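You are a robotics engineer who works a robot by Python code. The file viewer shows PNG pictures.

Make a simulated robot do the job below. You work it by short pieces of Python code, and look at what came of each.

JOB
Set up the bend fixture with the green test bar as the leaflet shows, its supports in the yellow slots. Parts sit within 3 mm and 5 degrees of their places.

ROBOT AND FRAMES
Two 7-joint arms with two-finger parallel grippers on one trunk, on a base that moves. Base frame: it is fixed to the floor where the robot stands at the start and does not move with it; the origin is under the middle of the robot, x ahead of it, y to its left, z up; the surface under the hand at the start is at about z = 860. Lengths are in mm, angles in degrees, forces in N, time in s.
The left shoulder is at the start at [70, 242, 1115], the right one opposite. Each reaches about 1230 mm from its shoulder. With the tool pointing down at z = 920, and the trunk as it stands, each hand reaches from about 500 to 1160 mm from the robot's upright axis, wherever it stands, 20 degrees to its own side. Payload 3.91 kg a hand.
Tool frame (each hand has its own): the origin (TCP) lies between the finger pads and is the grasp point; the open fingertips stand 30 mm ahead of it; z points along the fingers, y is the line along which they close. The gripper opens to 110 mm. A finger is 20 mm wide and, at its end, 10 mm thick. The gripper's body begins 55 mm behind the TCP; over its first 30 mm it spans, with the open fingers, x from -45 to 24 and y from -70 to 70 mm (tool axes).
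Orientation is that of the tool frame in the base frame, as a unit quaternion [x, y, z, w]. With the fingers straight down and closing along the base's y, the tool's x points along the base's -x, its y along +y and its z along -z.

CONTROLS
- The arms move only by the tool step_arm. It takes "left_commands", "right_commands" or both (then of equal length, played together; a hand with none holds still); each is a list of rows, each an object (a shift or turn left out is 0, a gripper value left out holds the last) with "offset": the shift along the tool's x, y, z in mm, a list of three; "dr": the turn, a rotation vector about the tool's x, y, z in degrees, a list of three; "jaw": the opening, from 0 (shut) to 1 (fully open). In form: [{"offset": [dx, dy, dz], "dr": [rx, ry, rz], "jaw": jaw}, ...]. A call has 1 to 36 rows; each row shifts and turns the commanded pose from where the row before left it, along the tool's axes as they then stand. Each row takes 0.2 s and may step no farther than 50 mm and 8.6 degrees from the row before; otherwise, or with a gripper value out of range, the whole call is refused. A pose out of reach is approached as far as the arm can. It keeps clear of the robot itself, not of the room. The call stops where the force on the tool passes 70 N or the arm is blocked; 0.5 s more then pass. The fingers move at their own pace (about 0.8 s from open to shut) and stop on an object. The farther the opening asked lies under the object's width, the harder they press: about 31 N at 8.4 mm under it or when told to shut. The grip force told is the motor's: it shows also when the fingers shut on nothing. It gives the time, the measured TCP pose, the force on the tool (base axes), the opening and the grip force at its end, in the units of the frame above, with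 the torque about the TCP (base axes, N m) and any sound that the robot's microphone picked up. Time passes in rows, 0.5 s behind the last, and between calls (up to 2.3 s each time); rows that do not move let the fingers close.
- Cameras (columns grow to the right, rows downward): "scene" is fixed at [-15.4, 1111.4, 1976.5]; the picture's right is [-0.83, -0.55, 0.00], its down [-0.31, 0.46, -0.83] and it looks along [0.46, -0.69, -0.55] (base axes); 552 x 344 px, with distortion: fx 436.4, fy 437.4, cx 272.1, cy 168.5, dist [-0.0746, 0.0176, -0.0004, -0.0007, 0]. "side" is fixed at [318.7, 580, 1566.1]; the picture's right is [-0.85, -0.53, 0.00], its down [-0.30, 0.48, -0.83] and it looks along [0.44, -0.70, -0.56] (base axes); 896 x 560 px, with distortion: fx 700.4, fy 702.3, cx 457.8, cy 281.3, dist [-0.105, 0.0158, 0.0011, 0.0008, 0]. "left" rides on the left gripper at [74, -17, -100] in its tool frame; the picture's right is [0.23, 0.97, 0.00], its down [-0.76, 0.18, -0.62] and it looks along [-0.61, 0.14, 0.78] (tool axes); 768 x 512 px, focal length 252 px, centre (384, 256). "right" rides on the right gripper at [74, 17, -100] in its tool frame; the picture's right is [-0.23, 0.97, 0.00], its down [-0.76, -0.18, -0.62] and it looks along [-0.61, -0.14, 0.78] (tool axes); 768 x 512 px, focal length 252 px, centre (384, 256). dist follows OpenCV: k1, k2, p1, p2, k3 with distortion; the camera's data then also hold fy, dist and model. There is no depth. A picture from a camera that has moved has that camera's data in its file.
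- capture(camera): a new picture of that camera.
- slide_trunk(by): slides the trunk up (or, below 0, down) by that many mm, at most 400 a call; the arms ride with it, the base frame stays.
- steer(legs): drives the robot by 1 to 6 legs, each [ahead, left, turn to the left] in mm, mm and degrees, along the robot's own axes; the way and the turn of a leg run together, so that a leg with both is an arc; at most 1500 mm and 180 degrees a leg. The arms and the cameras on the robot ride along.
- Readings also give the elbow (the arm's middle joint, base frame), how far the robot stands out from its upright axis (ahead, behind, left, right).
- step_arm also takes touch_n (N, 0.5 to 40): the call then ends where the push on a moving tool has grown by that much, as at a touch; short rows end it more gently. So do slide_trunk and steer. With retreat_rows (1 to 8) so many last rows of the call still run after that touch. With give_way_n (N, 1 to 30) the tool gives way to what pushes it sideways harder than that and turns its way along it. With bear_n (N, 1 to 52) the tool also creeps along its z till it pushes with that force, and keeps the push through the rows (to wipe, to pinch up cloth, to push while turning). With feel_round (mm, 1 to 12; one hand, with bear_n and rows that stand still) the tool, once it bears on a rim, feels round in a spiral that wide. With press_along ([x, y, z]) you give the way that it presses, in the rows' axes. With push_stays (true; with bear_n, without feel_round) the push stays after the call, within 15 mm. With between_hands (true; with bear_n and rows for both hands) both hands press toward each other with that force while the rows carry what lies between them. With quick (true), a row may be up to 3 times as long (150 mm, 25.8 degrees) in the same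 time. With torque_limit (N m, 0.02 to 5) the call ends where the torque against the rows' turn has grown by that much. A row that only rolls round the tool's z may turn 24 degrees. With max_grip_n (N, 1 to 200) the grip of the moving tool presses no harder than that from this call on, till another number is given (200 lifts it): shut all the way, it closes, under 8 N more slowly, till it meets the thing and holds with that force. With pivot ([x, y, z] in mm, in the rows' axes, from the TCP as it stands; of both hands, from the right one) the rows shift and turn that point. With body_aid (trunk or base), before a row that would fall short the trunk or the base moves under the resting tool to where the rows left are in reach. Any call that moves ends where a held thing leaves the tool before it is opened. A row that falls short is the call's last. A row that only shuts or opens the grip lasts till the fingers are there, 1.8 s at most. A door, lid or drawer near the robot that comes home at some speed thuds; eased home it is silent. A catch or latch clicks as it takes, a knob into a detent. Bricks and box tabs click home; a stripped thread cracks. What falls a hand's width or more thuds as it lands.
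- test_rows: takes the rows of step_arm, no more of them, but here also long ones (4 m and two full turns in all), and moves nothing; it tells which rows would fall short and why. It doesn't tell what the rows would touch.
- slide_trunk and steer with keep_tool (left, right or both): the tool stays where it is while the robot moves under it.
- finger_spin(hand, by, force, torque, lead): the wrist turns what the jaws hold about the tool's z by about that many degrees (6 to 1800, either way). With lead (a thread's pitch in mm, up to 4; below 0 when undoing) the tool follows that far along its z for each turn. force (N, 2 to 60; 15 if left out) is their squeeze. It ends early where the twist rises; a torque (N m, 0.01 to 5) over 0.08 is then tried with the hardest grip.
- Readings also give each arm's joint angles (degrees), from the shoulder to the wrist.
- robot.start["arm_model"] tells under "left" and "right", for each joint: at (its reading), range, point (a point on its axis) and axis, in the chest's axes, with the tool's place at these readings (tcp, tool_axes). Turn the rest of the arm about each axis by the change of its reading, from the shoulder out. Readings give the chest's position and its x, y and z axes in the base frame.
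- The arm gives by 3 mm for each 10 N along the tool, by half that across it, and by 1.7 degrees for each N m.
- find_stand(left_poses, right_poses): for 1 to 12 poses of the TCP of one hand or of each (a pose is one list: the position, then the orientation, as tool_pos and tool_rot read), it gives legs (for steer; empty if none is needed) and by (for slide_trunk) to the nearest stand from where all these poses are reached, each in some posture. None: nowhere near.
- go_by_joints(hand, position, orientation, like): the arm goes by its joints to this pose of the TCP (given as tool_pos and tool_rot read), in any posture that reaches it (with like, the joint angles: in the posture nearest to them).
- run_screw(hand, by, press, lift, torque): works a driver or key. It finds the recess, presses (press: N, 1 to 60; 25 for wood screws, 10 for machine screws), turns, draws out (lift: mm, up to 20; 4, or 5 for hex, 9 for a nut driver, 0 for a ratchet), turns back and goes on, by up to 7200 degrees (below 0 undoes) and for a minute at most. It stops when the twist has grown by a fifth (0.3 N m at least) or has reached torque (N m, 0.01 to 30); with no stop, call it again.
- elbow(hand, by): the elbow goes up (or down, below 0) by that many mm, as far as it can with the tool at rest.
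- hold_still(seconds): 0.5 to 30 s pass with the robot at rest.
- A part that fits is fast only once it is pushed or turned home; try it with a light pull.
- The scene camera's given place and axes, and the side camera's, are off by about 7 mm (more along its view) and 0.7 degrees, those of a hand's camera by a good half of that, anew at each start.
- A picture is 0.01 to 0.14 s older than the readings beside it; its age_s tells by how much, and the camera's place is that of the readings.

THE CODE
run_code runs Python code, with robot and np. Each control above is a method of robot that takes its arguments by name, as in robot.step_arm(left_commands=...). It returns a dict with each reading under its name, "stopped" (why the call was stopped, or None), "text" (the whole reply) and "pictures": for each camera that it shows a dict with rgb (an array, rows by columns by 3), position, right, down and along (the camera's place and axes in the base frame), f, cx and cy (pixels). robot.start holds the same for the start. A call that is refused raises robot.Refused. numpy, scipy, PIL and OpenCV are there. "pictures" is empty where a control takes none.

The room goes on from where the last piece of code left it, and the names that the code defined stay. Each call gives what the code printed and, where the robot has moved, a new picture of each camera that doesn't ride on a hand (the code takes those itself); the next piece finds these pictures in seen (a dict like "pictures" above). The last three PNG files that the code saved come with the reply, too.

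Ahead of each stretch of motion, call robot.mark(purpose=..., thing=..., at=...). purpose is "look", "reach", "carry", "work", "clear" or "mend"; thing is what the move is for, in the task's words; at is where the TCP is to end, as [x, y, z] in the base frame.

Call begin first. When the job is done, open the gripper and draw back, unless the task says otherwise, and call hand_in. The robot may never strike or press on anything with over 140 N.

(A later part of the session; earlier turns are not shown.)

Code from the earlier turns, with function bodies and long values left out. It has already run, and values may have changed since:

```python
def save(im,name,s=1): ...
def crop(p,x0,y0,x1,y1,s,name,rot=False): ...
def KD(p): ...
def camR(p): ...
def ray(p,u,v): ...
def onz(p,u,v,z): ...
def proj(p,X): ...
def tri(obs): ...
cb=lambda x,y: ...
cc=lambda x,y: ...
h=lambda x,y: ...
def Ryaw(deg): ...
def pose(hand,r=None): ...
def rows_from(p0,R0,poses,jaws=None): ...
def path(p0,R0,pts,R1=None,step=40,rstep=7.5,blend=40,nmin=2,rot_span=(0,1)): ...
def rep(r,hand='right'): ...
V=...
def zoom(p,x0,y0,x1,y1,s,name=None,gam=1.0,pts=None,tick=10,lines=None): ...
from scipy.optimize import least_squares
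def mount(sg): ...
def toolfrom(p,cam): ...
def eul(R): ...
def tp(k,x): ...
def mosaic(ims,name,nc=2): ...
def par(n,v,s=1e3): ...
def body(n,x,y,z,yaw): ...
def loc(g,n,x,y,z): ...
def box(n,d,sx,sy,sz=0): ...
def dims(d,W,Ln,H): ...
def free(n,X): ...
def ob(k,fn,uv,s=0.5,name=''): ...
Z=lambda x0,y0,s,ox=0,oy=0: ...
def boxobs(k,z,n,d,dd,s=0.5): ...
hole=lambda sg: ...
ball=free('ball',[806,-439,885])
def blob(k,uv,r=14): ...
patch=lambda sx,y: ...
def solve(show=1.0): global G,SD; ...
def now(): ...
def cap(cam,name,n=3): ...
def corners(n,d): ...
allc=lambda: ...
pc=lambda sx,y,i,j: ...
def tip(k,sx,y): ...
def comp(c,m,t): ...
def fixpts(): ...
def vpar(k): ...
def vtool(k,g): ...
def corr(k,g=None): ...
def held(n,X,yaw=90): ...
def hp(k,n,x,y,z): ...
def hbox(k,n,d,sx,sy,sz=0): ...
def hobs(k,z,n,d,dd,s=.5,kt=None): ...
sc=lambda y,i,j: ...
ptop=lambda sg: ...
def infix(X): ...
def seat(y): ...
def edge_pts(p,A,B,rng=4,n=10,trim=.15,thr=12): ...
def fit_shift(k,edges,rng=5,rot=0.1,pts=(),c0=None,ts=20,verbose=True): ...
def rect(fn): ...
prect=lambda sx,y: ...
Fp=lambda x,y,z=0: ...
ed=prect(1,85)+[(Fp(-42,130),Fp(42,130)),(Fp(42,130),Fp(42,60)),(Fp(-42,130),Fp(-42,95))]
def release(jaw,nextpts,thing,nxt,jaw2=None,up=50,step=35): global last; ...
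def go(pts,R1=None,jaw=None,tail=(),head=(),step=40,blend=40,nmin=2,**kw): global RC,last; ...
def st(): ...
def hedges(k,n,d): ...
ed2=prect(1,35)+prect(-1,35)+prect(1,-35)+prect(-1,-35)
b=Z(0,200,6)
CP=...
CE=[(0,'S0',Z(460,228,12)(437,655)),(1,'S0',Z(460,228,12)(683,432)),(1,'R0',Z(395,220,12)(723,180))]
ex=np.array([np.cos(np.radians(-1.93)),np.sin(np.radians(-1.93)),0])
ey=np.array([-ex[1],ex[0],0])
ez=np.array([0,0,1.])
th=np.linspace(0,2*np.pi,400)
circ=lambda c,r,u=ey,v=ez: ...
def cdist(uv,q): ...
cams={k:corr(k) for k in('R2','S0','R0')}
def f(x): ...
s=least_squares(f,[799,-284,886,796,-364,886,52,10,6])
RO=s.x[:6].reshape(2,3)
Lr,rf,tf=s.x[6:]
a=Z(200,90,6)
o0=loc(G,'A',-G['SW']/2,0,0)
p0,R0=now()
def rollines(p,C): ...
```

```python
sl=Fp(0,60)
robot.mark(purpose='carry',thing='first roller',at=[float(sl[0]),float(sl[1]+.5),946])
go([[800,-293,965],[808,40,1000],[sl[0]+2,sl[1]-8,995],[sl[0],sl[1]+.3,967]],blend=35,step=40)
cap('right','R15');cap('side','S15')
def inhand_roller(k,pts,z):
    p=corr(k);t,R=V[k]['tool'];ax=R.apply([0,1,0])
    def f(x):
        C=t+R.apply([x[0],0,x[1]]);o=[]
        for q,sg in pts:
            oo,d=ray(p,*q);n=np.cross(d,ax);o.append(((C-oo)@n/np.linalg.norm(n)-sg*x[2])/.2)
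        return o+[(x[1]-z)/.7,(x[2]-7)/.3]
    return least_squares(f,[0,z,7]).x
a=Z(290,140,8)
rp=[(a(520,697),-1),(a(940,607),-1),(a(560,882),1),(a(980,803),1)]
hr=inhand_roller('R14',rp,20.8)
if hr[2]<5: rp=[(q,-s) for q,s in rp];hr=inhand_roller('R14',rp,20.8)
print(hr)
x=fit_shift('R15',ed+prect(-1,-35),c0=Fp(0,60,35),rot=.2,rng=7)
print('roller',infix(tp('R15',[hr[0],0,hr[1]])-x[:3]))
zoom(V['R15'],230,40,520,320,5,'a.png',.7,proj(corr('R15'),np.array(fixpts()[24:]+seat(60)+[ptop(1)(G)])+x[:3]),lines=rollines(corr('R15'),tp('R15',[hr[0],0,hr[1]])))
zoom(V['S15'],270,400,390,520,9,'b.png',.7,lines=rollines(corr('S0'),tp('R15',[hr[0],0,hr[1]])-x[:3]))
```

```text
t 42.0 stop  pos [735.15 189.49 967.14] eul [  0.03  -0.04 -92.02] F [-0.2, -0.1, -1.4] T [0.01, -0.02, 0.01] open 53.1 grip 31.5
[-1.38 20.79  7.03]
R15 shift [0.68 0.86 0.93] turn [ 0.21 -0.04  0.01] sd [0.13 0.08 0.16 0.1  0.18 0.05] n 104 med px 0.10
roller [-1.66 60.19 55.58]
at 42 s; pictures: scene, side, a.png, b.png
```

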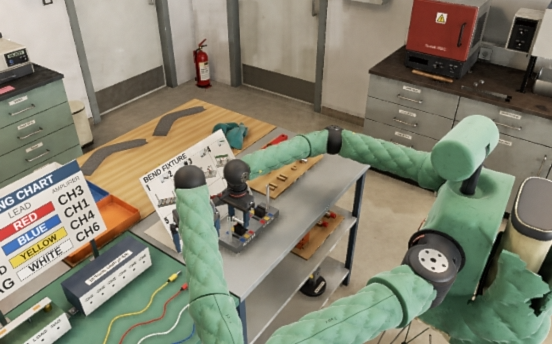

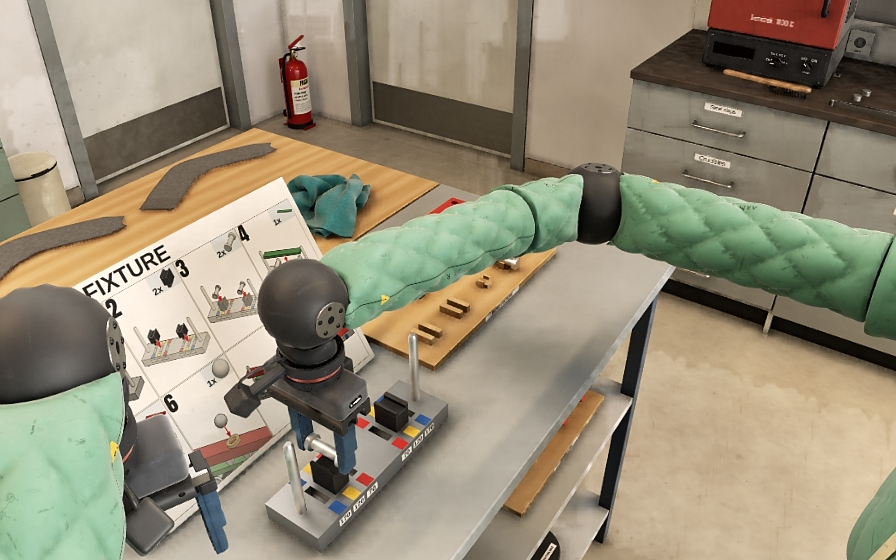

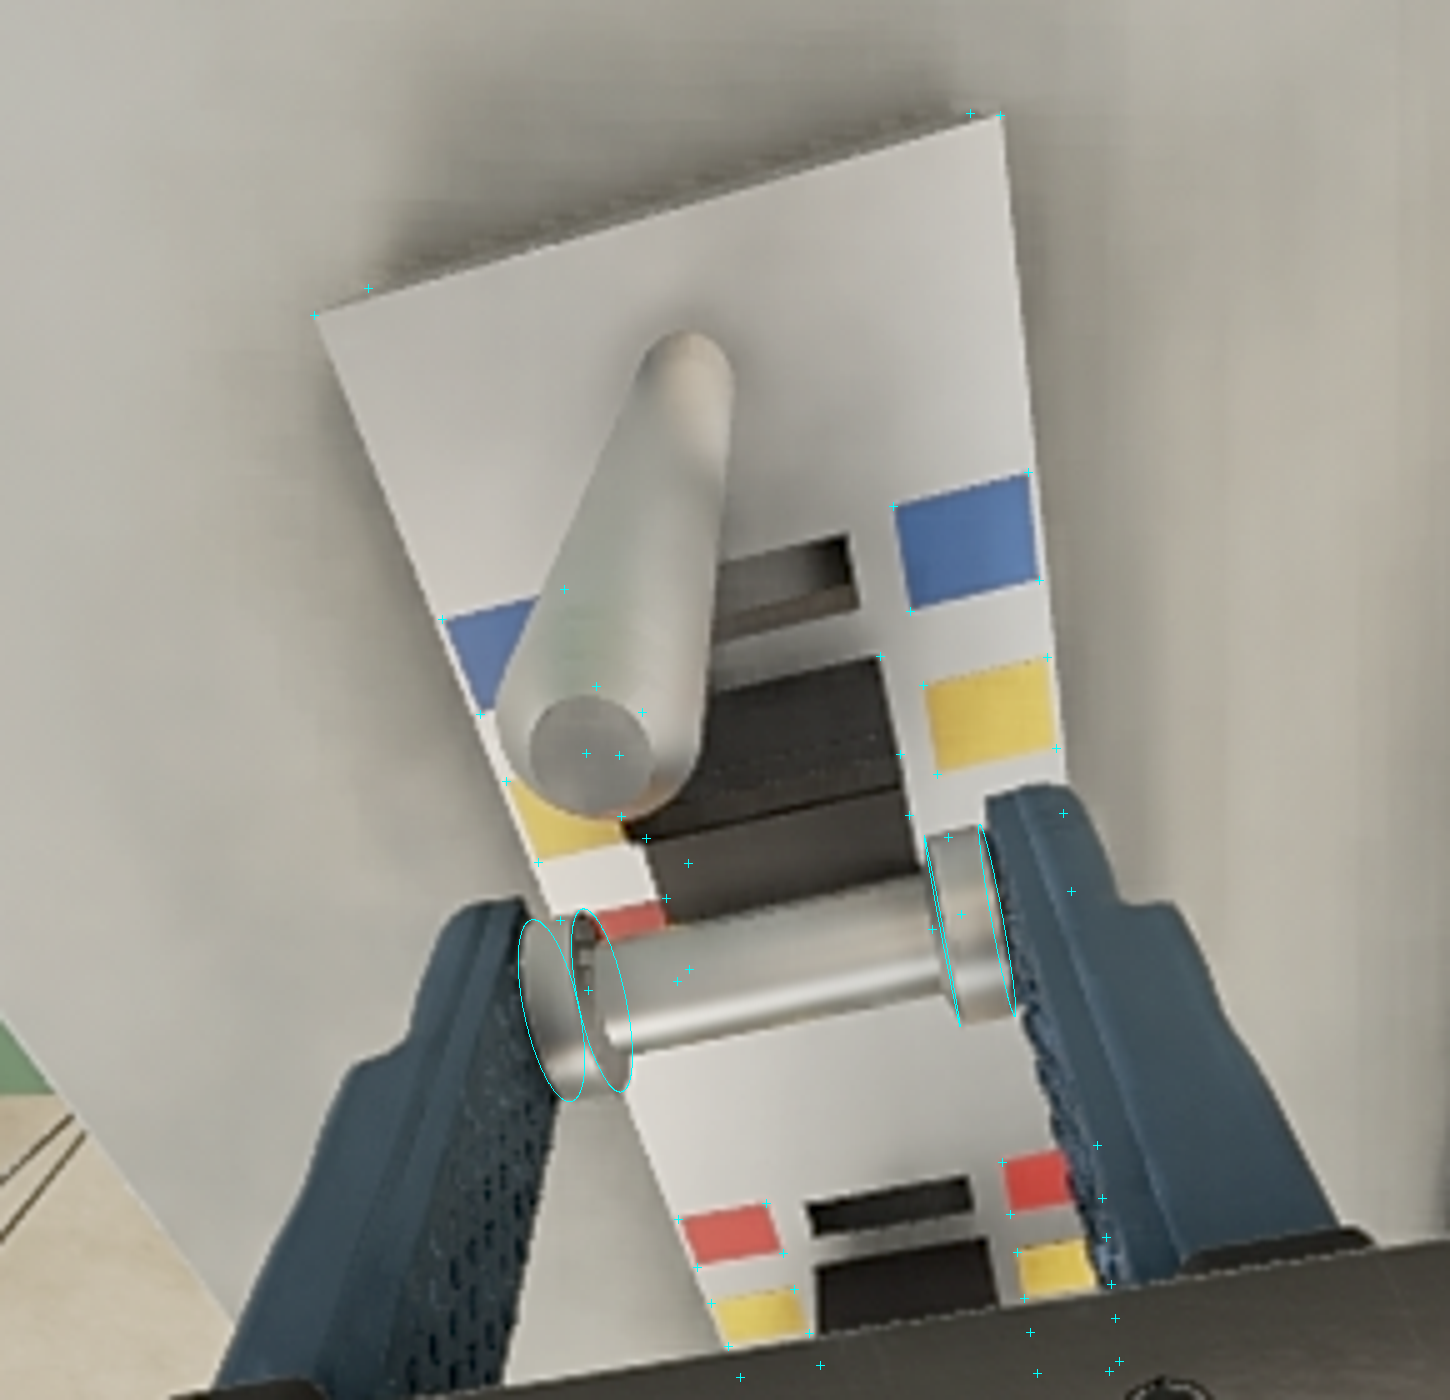

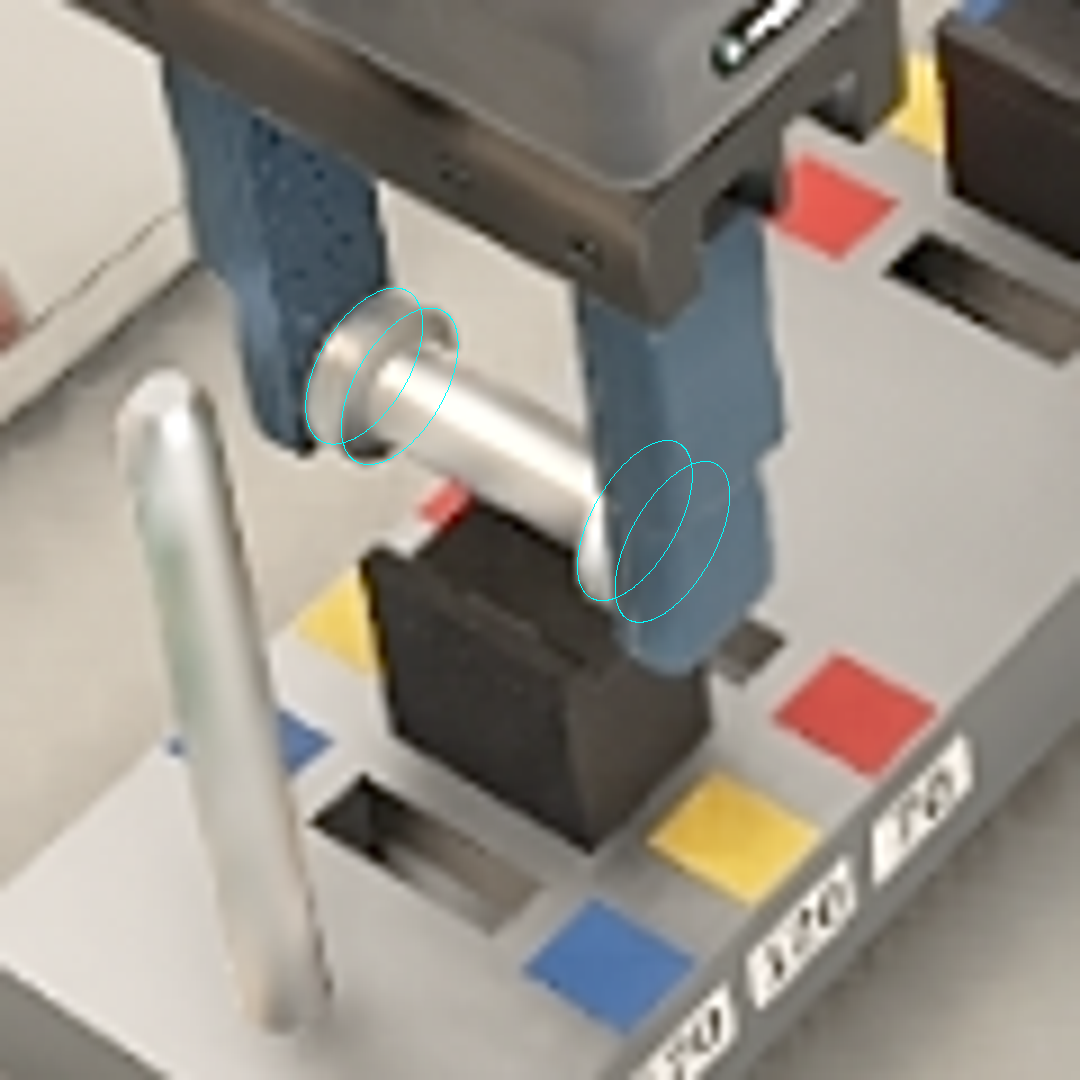

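```python
p0,R0=now()
go([p0+[1.4,-0.1,-6],p0+[1.4,-0.1,-23.5]],step=4,blend=3,touch_n=5)
cap('right','R16');cap('side','S16')
x=fit_shift('R16',ed,c0=Fp(0,60,35),rot=.2,rng=7)
C=tp('R16',[hr[0],0,hr[1]]);print('roller',infix(C-x[:3]))
mosaic([zoom(V['R16'],280,70,500,300,4,gam=.7,lines=rollines(corr('R16'),C)),zoom(V['S16'],270,410,390,530,7,gam=.7,lines=rollines(corr('S0'),Fp(0,60,35)))],'a.png')
```

```text
t 44.4 stop stopped in row 8 (right hand): the force on the tool changed by as much as was asked; the  pos [737.45 187.49 946.43] eul [ -0.02  -0.1  -92.03] F [-0.3, 0.1, -0.8] T [0.01, -0.01, -0.02] open 53.1 grip 31.3
R16 shift [ 0.84 -0.61  1.35] turn [0.06 0.02 0.03] sd [0.13 0.13 0.21 0.2  0.18 0.09] n 63 med px 0.07
roller [ 0.48 59.7  34.45]
at 44 s; pictures: scene, side, a.png
```

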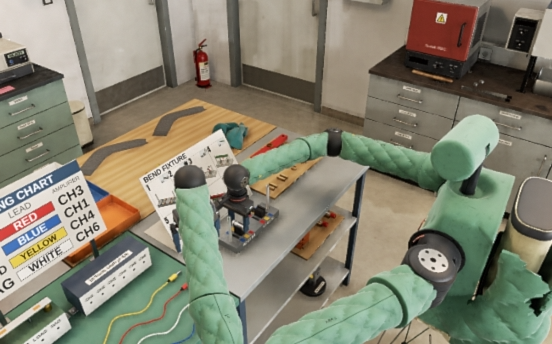

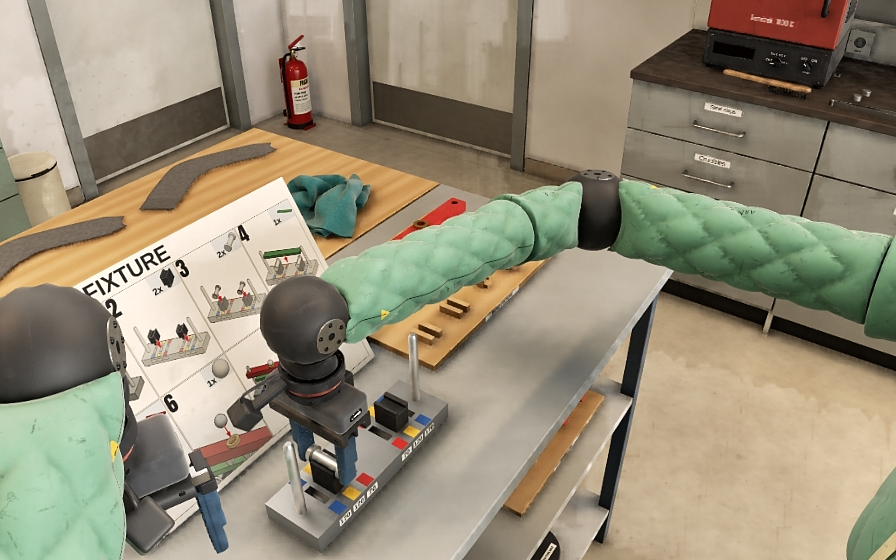

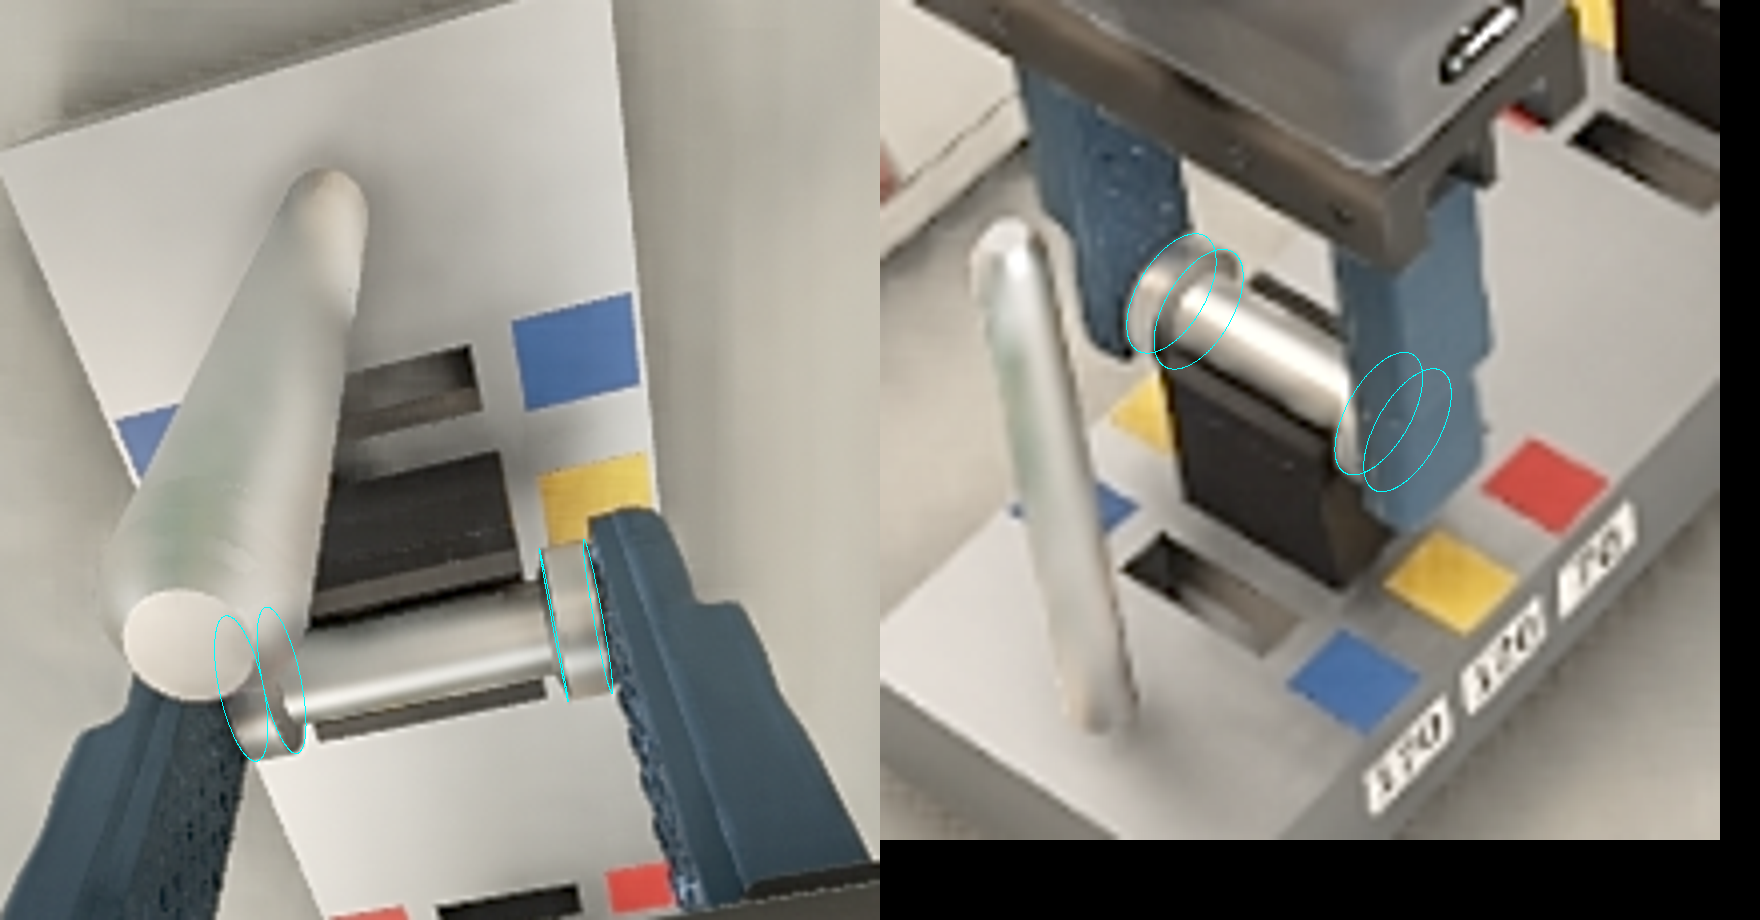

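```python
p0,R0=now()
robot.mark(purpose='clear',thing='first roller',at=[float(v) for v in p0+[0,0,48]])
last=robot.step_arm(right_commands=[{'jaw':0.65}]); st()
robot.mark(purpose='reach',thing='second roller',at=[796.5,-363.5,909])
go([p0+[0,0,48],[815,58,998],[796.5,-363.5,970],[796.5,-363.5,936]],step=40,blend=30)
cap('right','R17');cap('side','S17')
zoom(V['R17'],260,130,540,320,6,'a.png',.9,lines=rollines(corr('R17'),RO[1]),pts=proj(corr('R17'),ball(G)))
zoom(V['S17'],280,360,460,520,7,'b.png',gam=.8)
save(V['R17']['rgb'],'c.png',2)
```

```text
t 45.0 stop  pos [737.66 186.98 946.13] eul [ -0.07  -0.16 -92.03] F [0.1, -0.8, 0.4] T [-0.01, -0.02, -0.02] open 71.1 grip 0.0
   right_mean force [-0.06, -0.1, -0.12]
t 49.6 stop  pos [ 794.28 -363.66  934.74] eul [ -0.03  -0.02 -92.08] F [-0.7, -0.4, -0.2] T [-0.02, -0.05, -0.01] open 71.1 grip 0.0
at 50 s; pictures: scene, side, a.png, b.png, c.png
```

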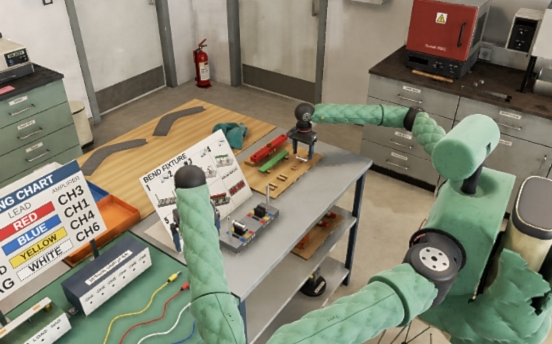

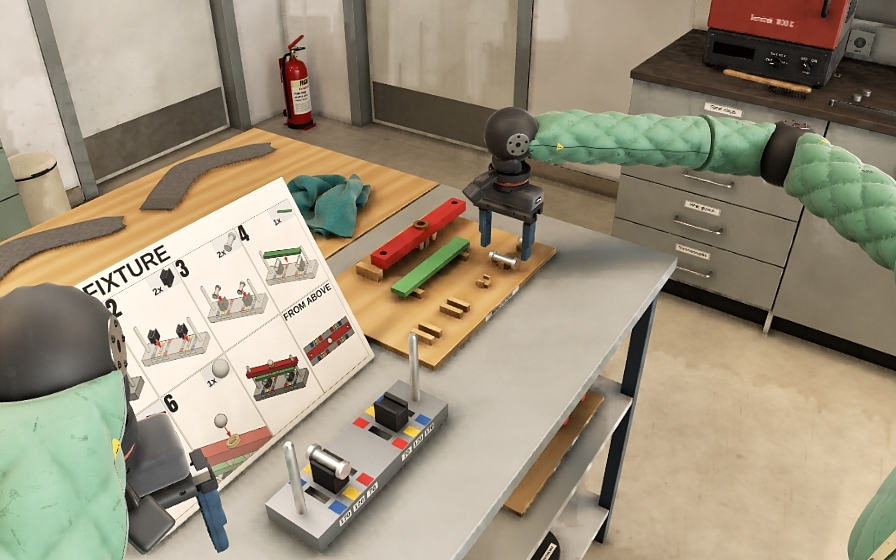

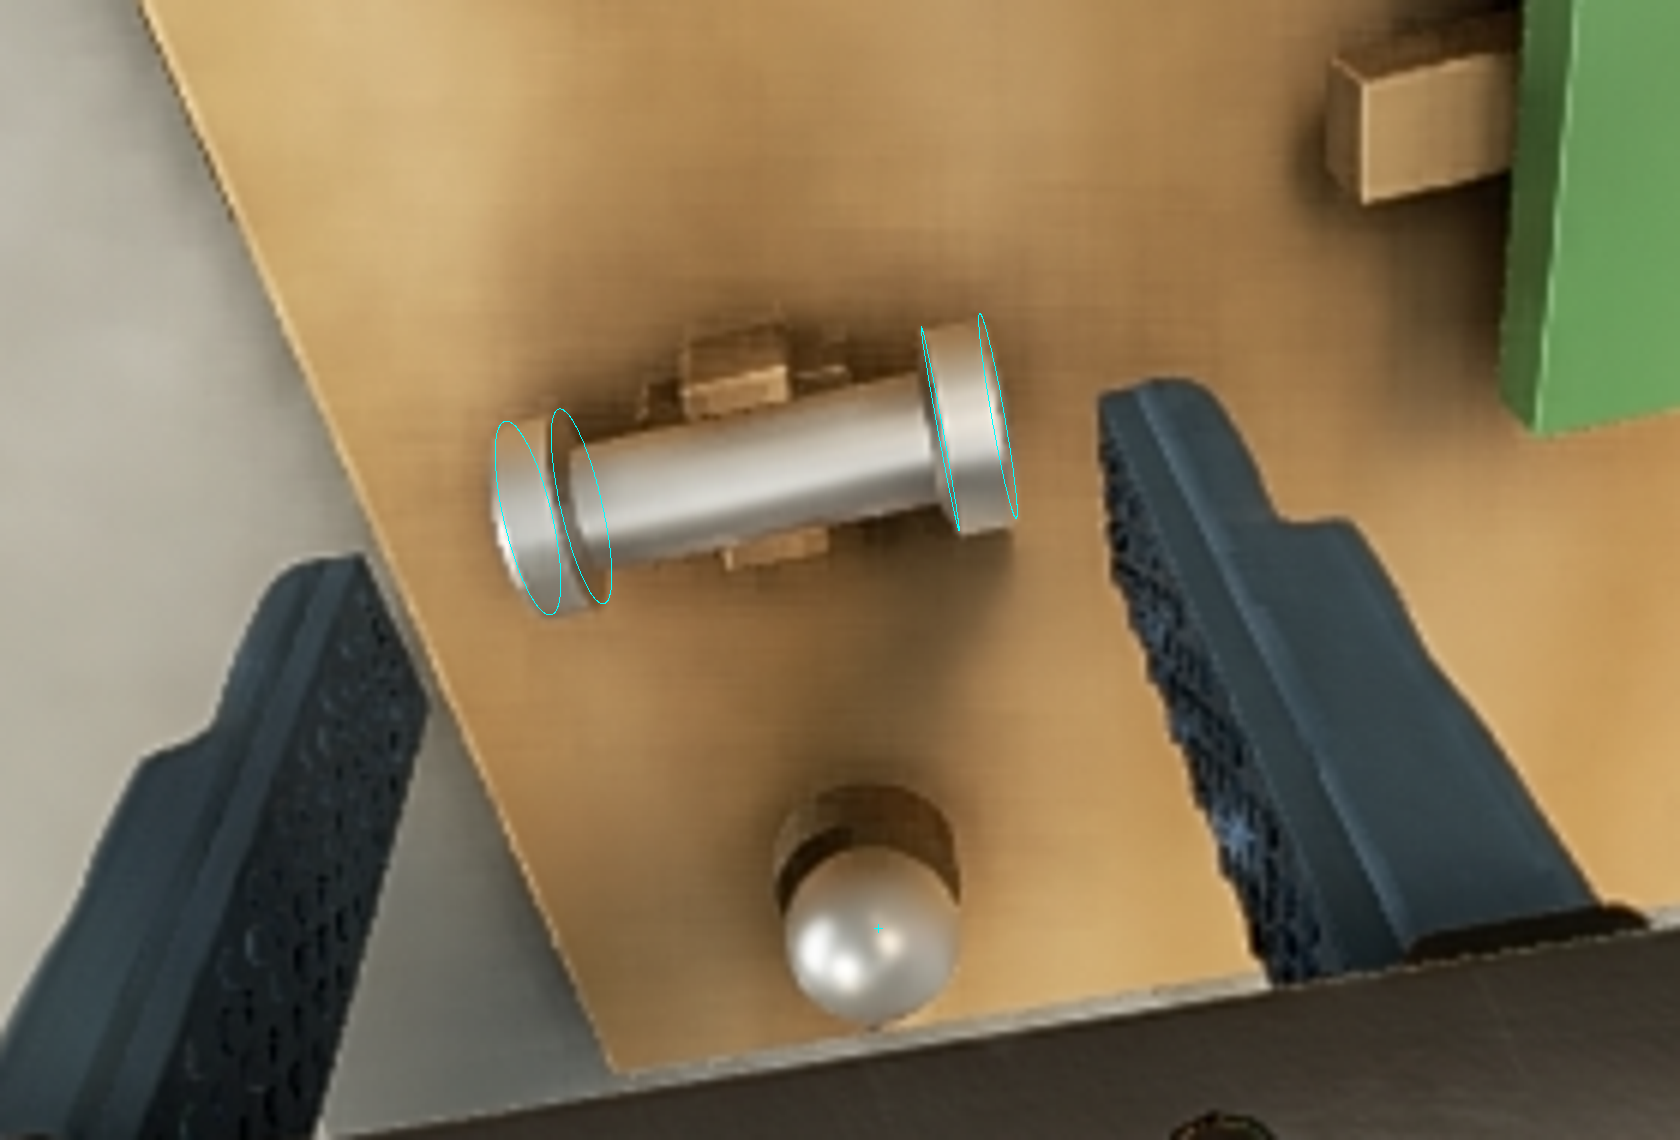

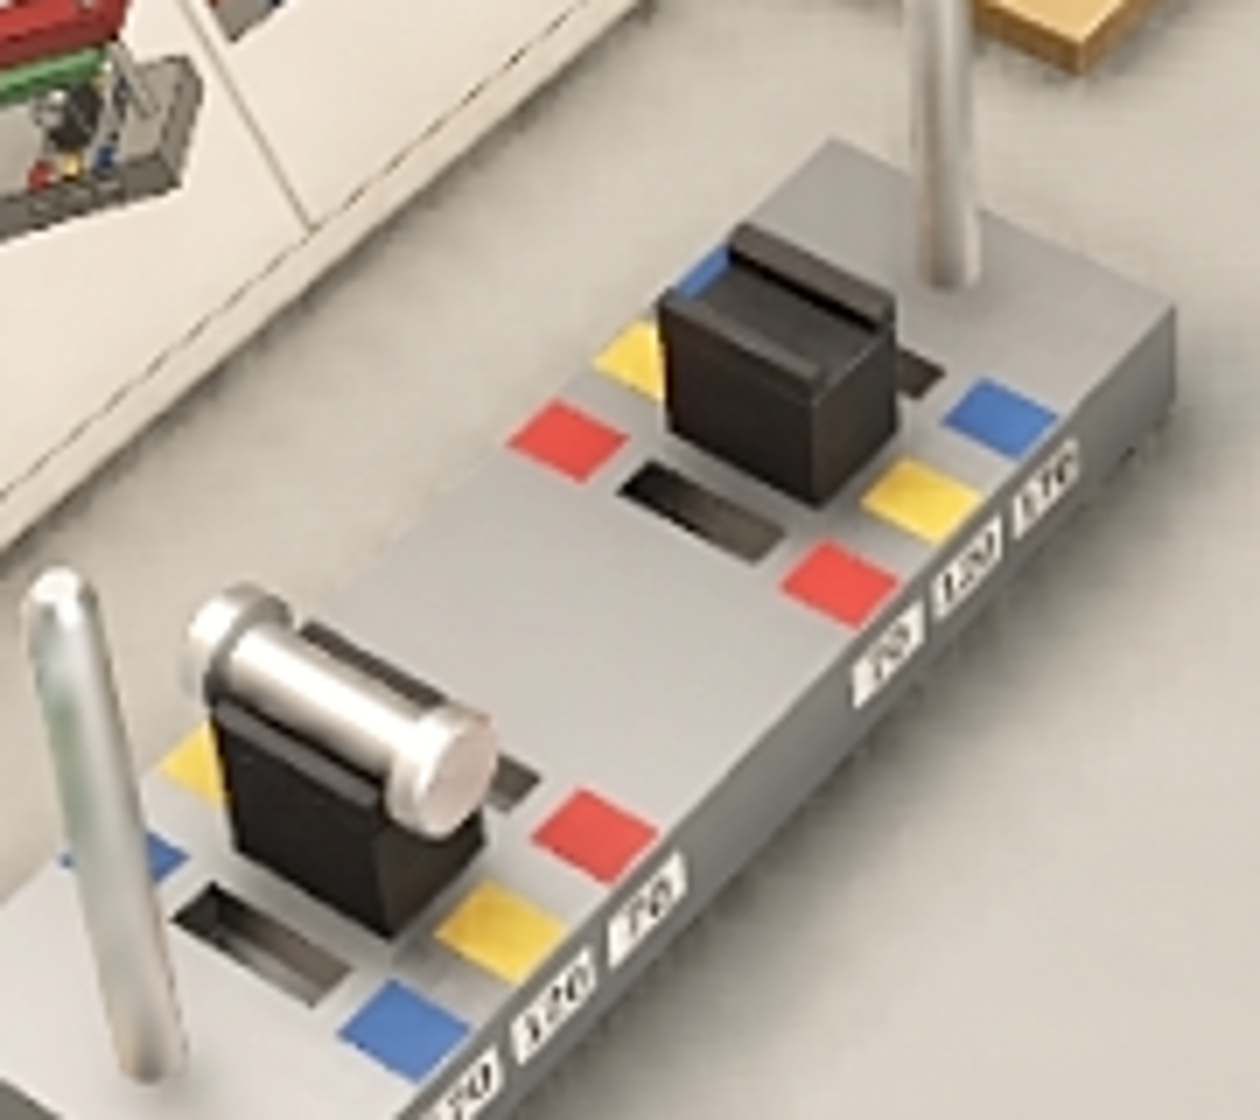

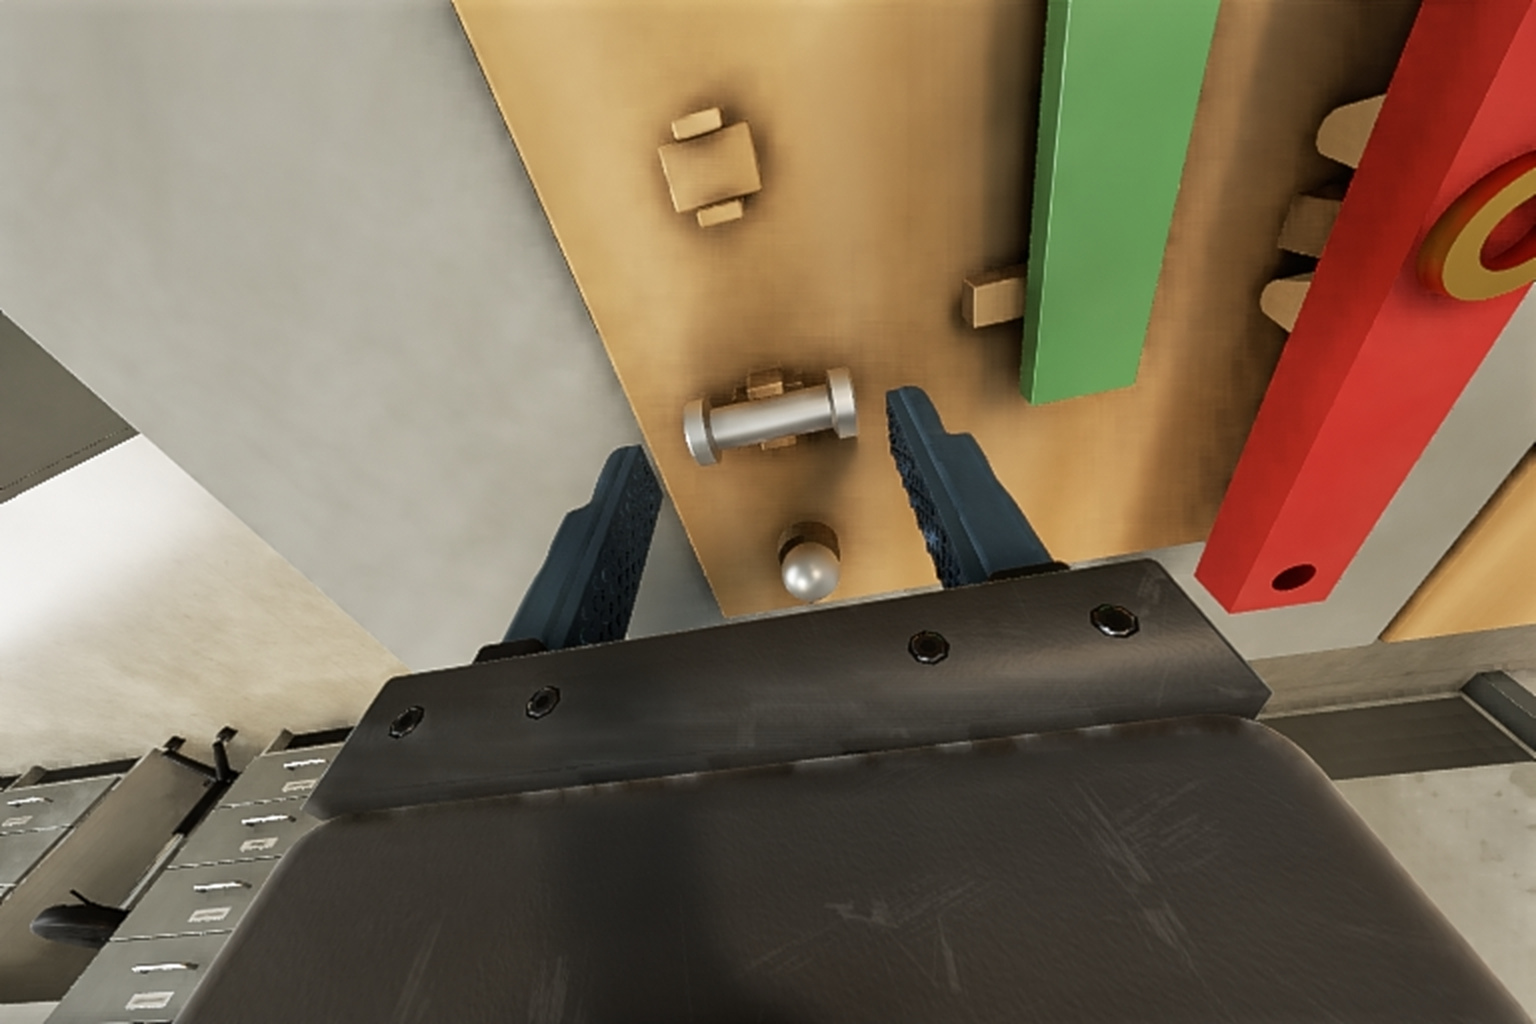

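```python
go([[795.8,-363.0,908.5]],step=15,tail=[{'jaw':0}])
cap('right','R18')
assert 51<last['right_opening']<55
sl=Fp(0,-60);p0,_=now()
robot.mark(purpose='carry',thing='second roller',at=[float(sl[0]),float(sl[1]+1),946])
go([p0+[0,0,55],[812,74,1000],[sl[0],sl[1]+1,995],[sl[0],sl[1]+1,967]],blend=35,step=40)
cap('right','R19');cap('side','S19')
x=fit_shift('R19',ed2,c0=Fp(0,-60,35),rot=.2,rng=8)
C=tp('R19',[hr[0],0,hr[1]]);print('roller if held as the first',infix(C-x[:3]))
zoom(V['R19'],290,140,490,310,8,'a.png',.8,proj(corr('R19'),np.array(fixpts()[24:]+seat(-60))+x[:3]),lines=rollines(corr('R19'),C))
zoom(V['S19'],340,350,460,470,9,'b.png',.7,lines=rollines(corr('S0'),C-x[:3]))
```

```text
t 51.4 stop  pos [ 797.49 -363.11  907.61] eul [ -0.08  -0.15 -91.99] F [-1.3, -0.3, 1.1] T [-0.02, -0.01, 0.01] open 53.1 grip 30.6
t 55.2 stop  pos [732.05  69.07 969.34] eul [  0.09   0.03 -91.95] F [-0.2, -0.7, -0.7] T [-0.02, 0.01, 0.0] open 53.1 grip 30.5
R19 shift [ 0.43 -0.39  2.03] turn [ 0.02 -0.03  0.06] sd [0.12 0.11 0.19 0.15 0.16 0.04] n 134 med px 0.14
roller if held as the first [ -0.46 -58.99  56.68]
at 55 s; pictures: scene, side, a.png, b.png
```

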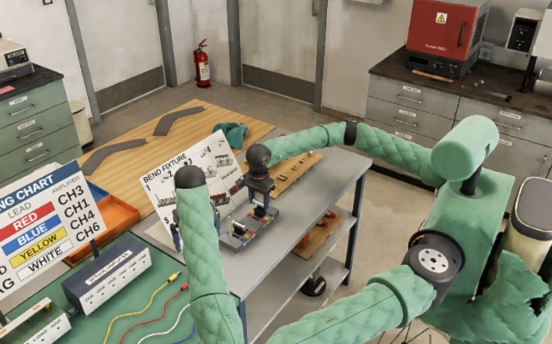

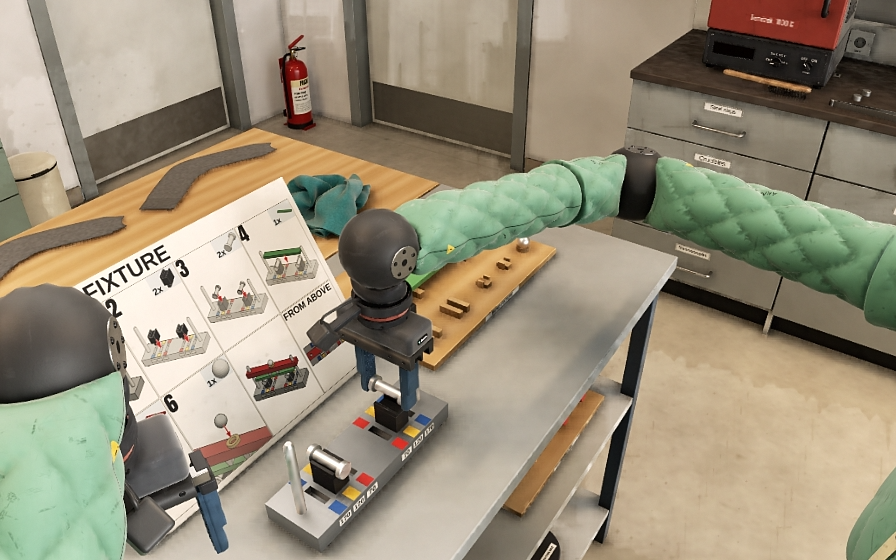

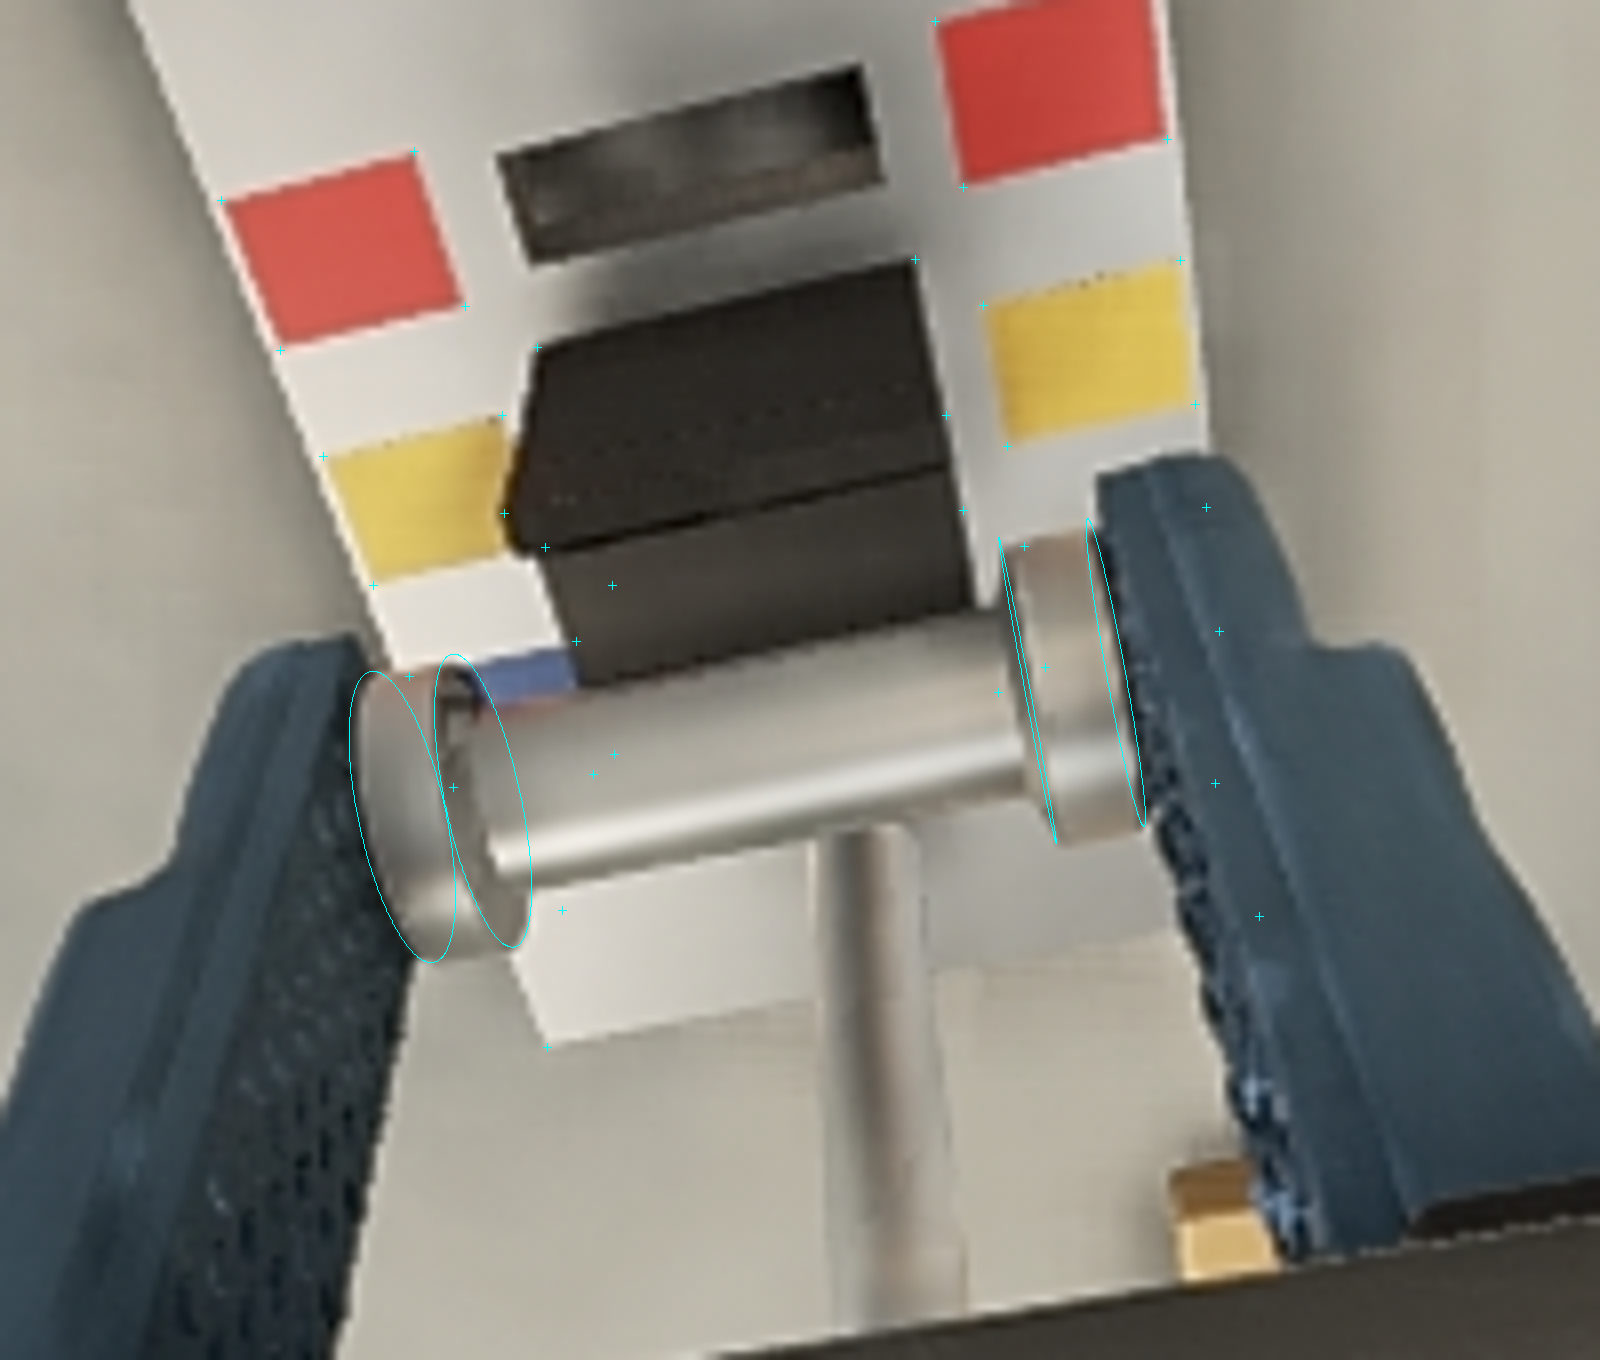

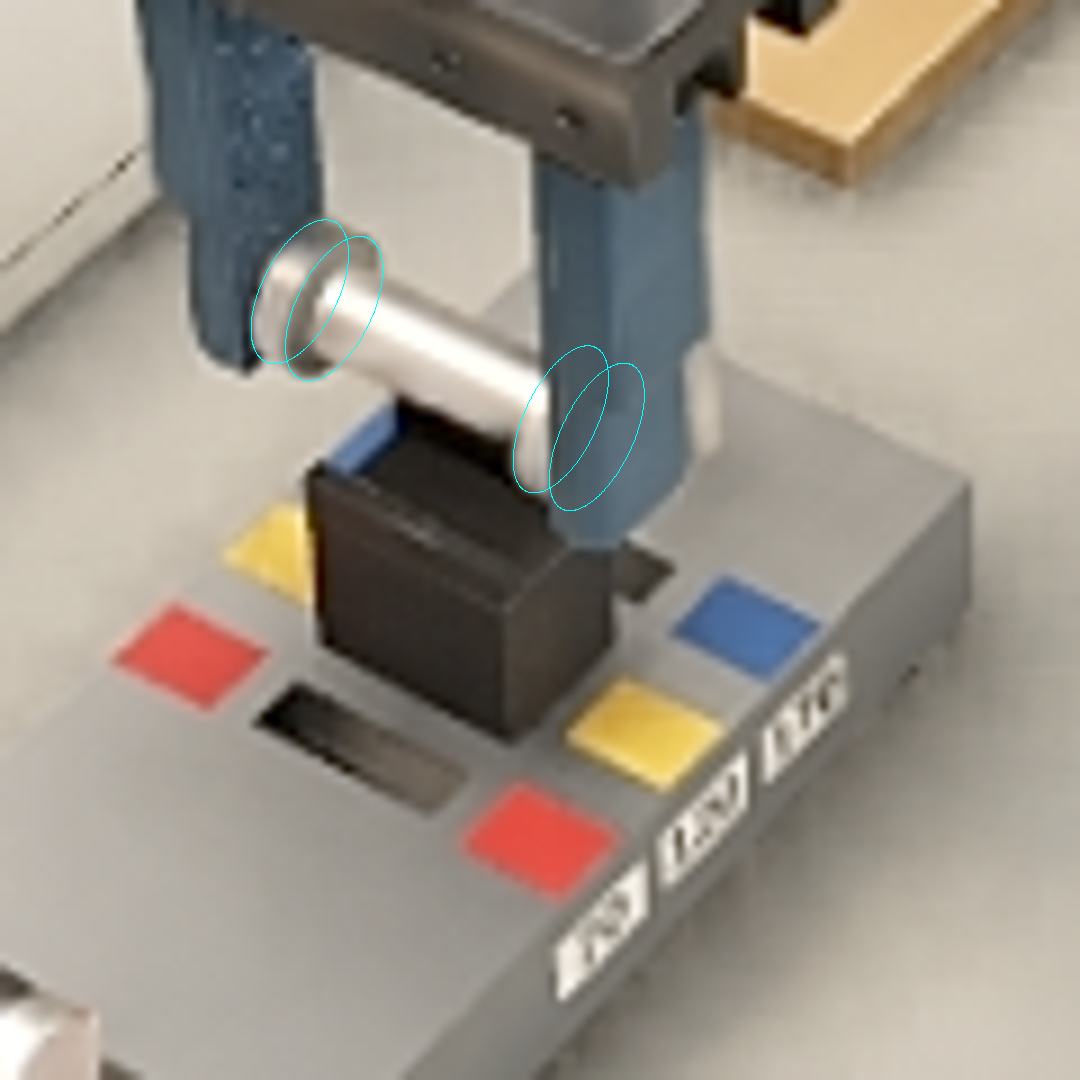

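```python
p0,R0=now()
go([p0+[0.1,-0.6,-6],p0+[0.1,-0.6,-24.5]],step=4,blend=3,touch_n=5)
cap('right','R20');cap('side','S20')
x=fit_shift('R20',ed2,c0=Fp(0,-60,35),rot=.2,rng=8)
C=tp('R20',[hr[0],0,hr[1]]);print('roller',infix(C-x[:3]))
mosaic([zoom(V['R20'],280,70,500,300,4,gam=.7,lines=rollines(corr('R20'),C)),zoom(V['S20'],340,350,460,470,7,gam=.7,lines=rollines(corr('S0'),Fp(0,-60,34.5)))],'a.png')
for k in ['R8','R17']: vpar(k)
a=Z(250,120,4)
boxobs('R8',a,'G','G',{(1,1):(1376,34),(-1,1):(1114,94),(1,1,1):(1325,15),(-1,1,1):(1081,74)})
boxobs('R8',a,'B','S',{(-1,1):(372,474),(1,1):(656,416),(1,-1):(685,573),(-1,-1):(429,623),(-1,1,1):(402,348),(1,1,1):(631,297)})
boxobs('R17',h,'G','G',{(-1,-1):(1033,406),(1,-1):(1136,386),(-1,-1,1):(1020,393)})
boxobs('R17',h,'R','R',{(-1,-1):(1231,614),(1,-1):(1326,600),(-1,-1,1):(1195,575)});ob('R17',hole(-1),h(1294,577),.4,'hole');boxobs('R17',h,'T','T',{(-1,-1):(725,618)})
ob('R17',ball,Z(260,130,6)(873,937),.4,'ball')
import io,contextlib
with contextlib.redirect_stdout(io.StringIO()) as so: solve()
print(so.getvalue().split('side_t0')[0]);print({n:round(G[n],2) for n in G if n[0] in 'FGR' and len(n)==2 or n.startswith(('ball','post','right'))})
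```

```text
t 57.0 stop  pos [733.79  69.35 946.46] eul [  0.03  -0.05 -91.99] F [-0.4, -2.0, 2.8] T [-0.04, 0.03, 0.06] open 53.1 grip 31.0
R20 shift [ 1.91 -0.07  1.26] turn [ 0.03 -0.04  0.02] sd [0.11 0.1  0.16 0.14 0.14 0.03] n 133 med px 0.11
roller [ -0.22 -59.05  34.56]
L0 rms 0.33 []
L1 rms 0.33 [('G(-1, -1)', [-1.2, 0.0])]
R0 rms 0.30 []
R1 rms 0.21 []
R17 rms 0.27 []
R2 rms 0.28 []
R3 rms 0.18 []
R4 rms 0.11 []
R5 rms 0.20 []
R8 rms 0.34 []
S0 rms 0.24 []

{'right_t0': np.float64(0.22), 'right_r0': np.float64(-0.45), 'right_t1': np.float64(-0.13), 'right_r1': np.float64(-0.17), 'right_t2': np.float64(-3.69), 'right_r2': np.float64(-0.22), 'Fx': np.float64(734.09), 'Fy': np.float64(126.99), 'Fz': np.float64(889.95), 'Fa': np.float64(-1.94), 'FW': np.float64(83.99), 'FL': np.float64(259.98), 'FH': np.float64(26.89), 'post': np.float64(112.46), 'Gx': np.float64(894.25), 'Gy': np.float64(-278.23), 'Gz': np.float64(893.73), 'Ga': np.float64(-1.79), 'GW': np.float64(29.64), 'GL': np.float64(200.37), 'GH': np.float64(9.4), 'Rx': np.float64(964.42), 'Ry': np.float64(-347.84), 'Rz': np.float64(911.92), 'Ra': np.float64(-1.88), 'RW': np.float64(32.04), 'RL': np.float64(256.52), 'RH': np.float64(19.63), 'ball_0': np.float64(793.48), 'ball_1': np.float64(-435.78), 'ball_2': np.float64(887.78), 'postH': np.float64(112.59), 'postY': np.float64(112.17)}
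at 57 s; pictures: scene, side, a.png
```

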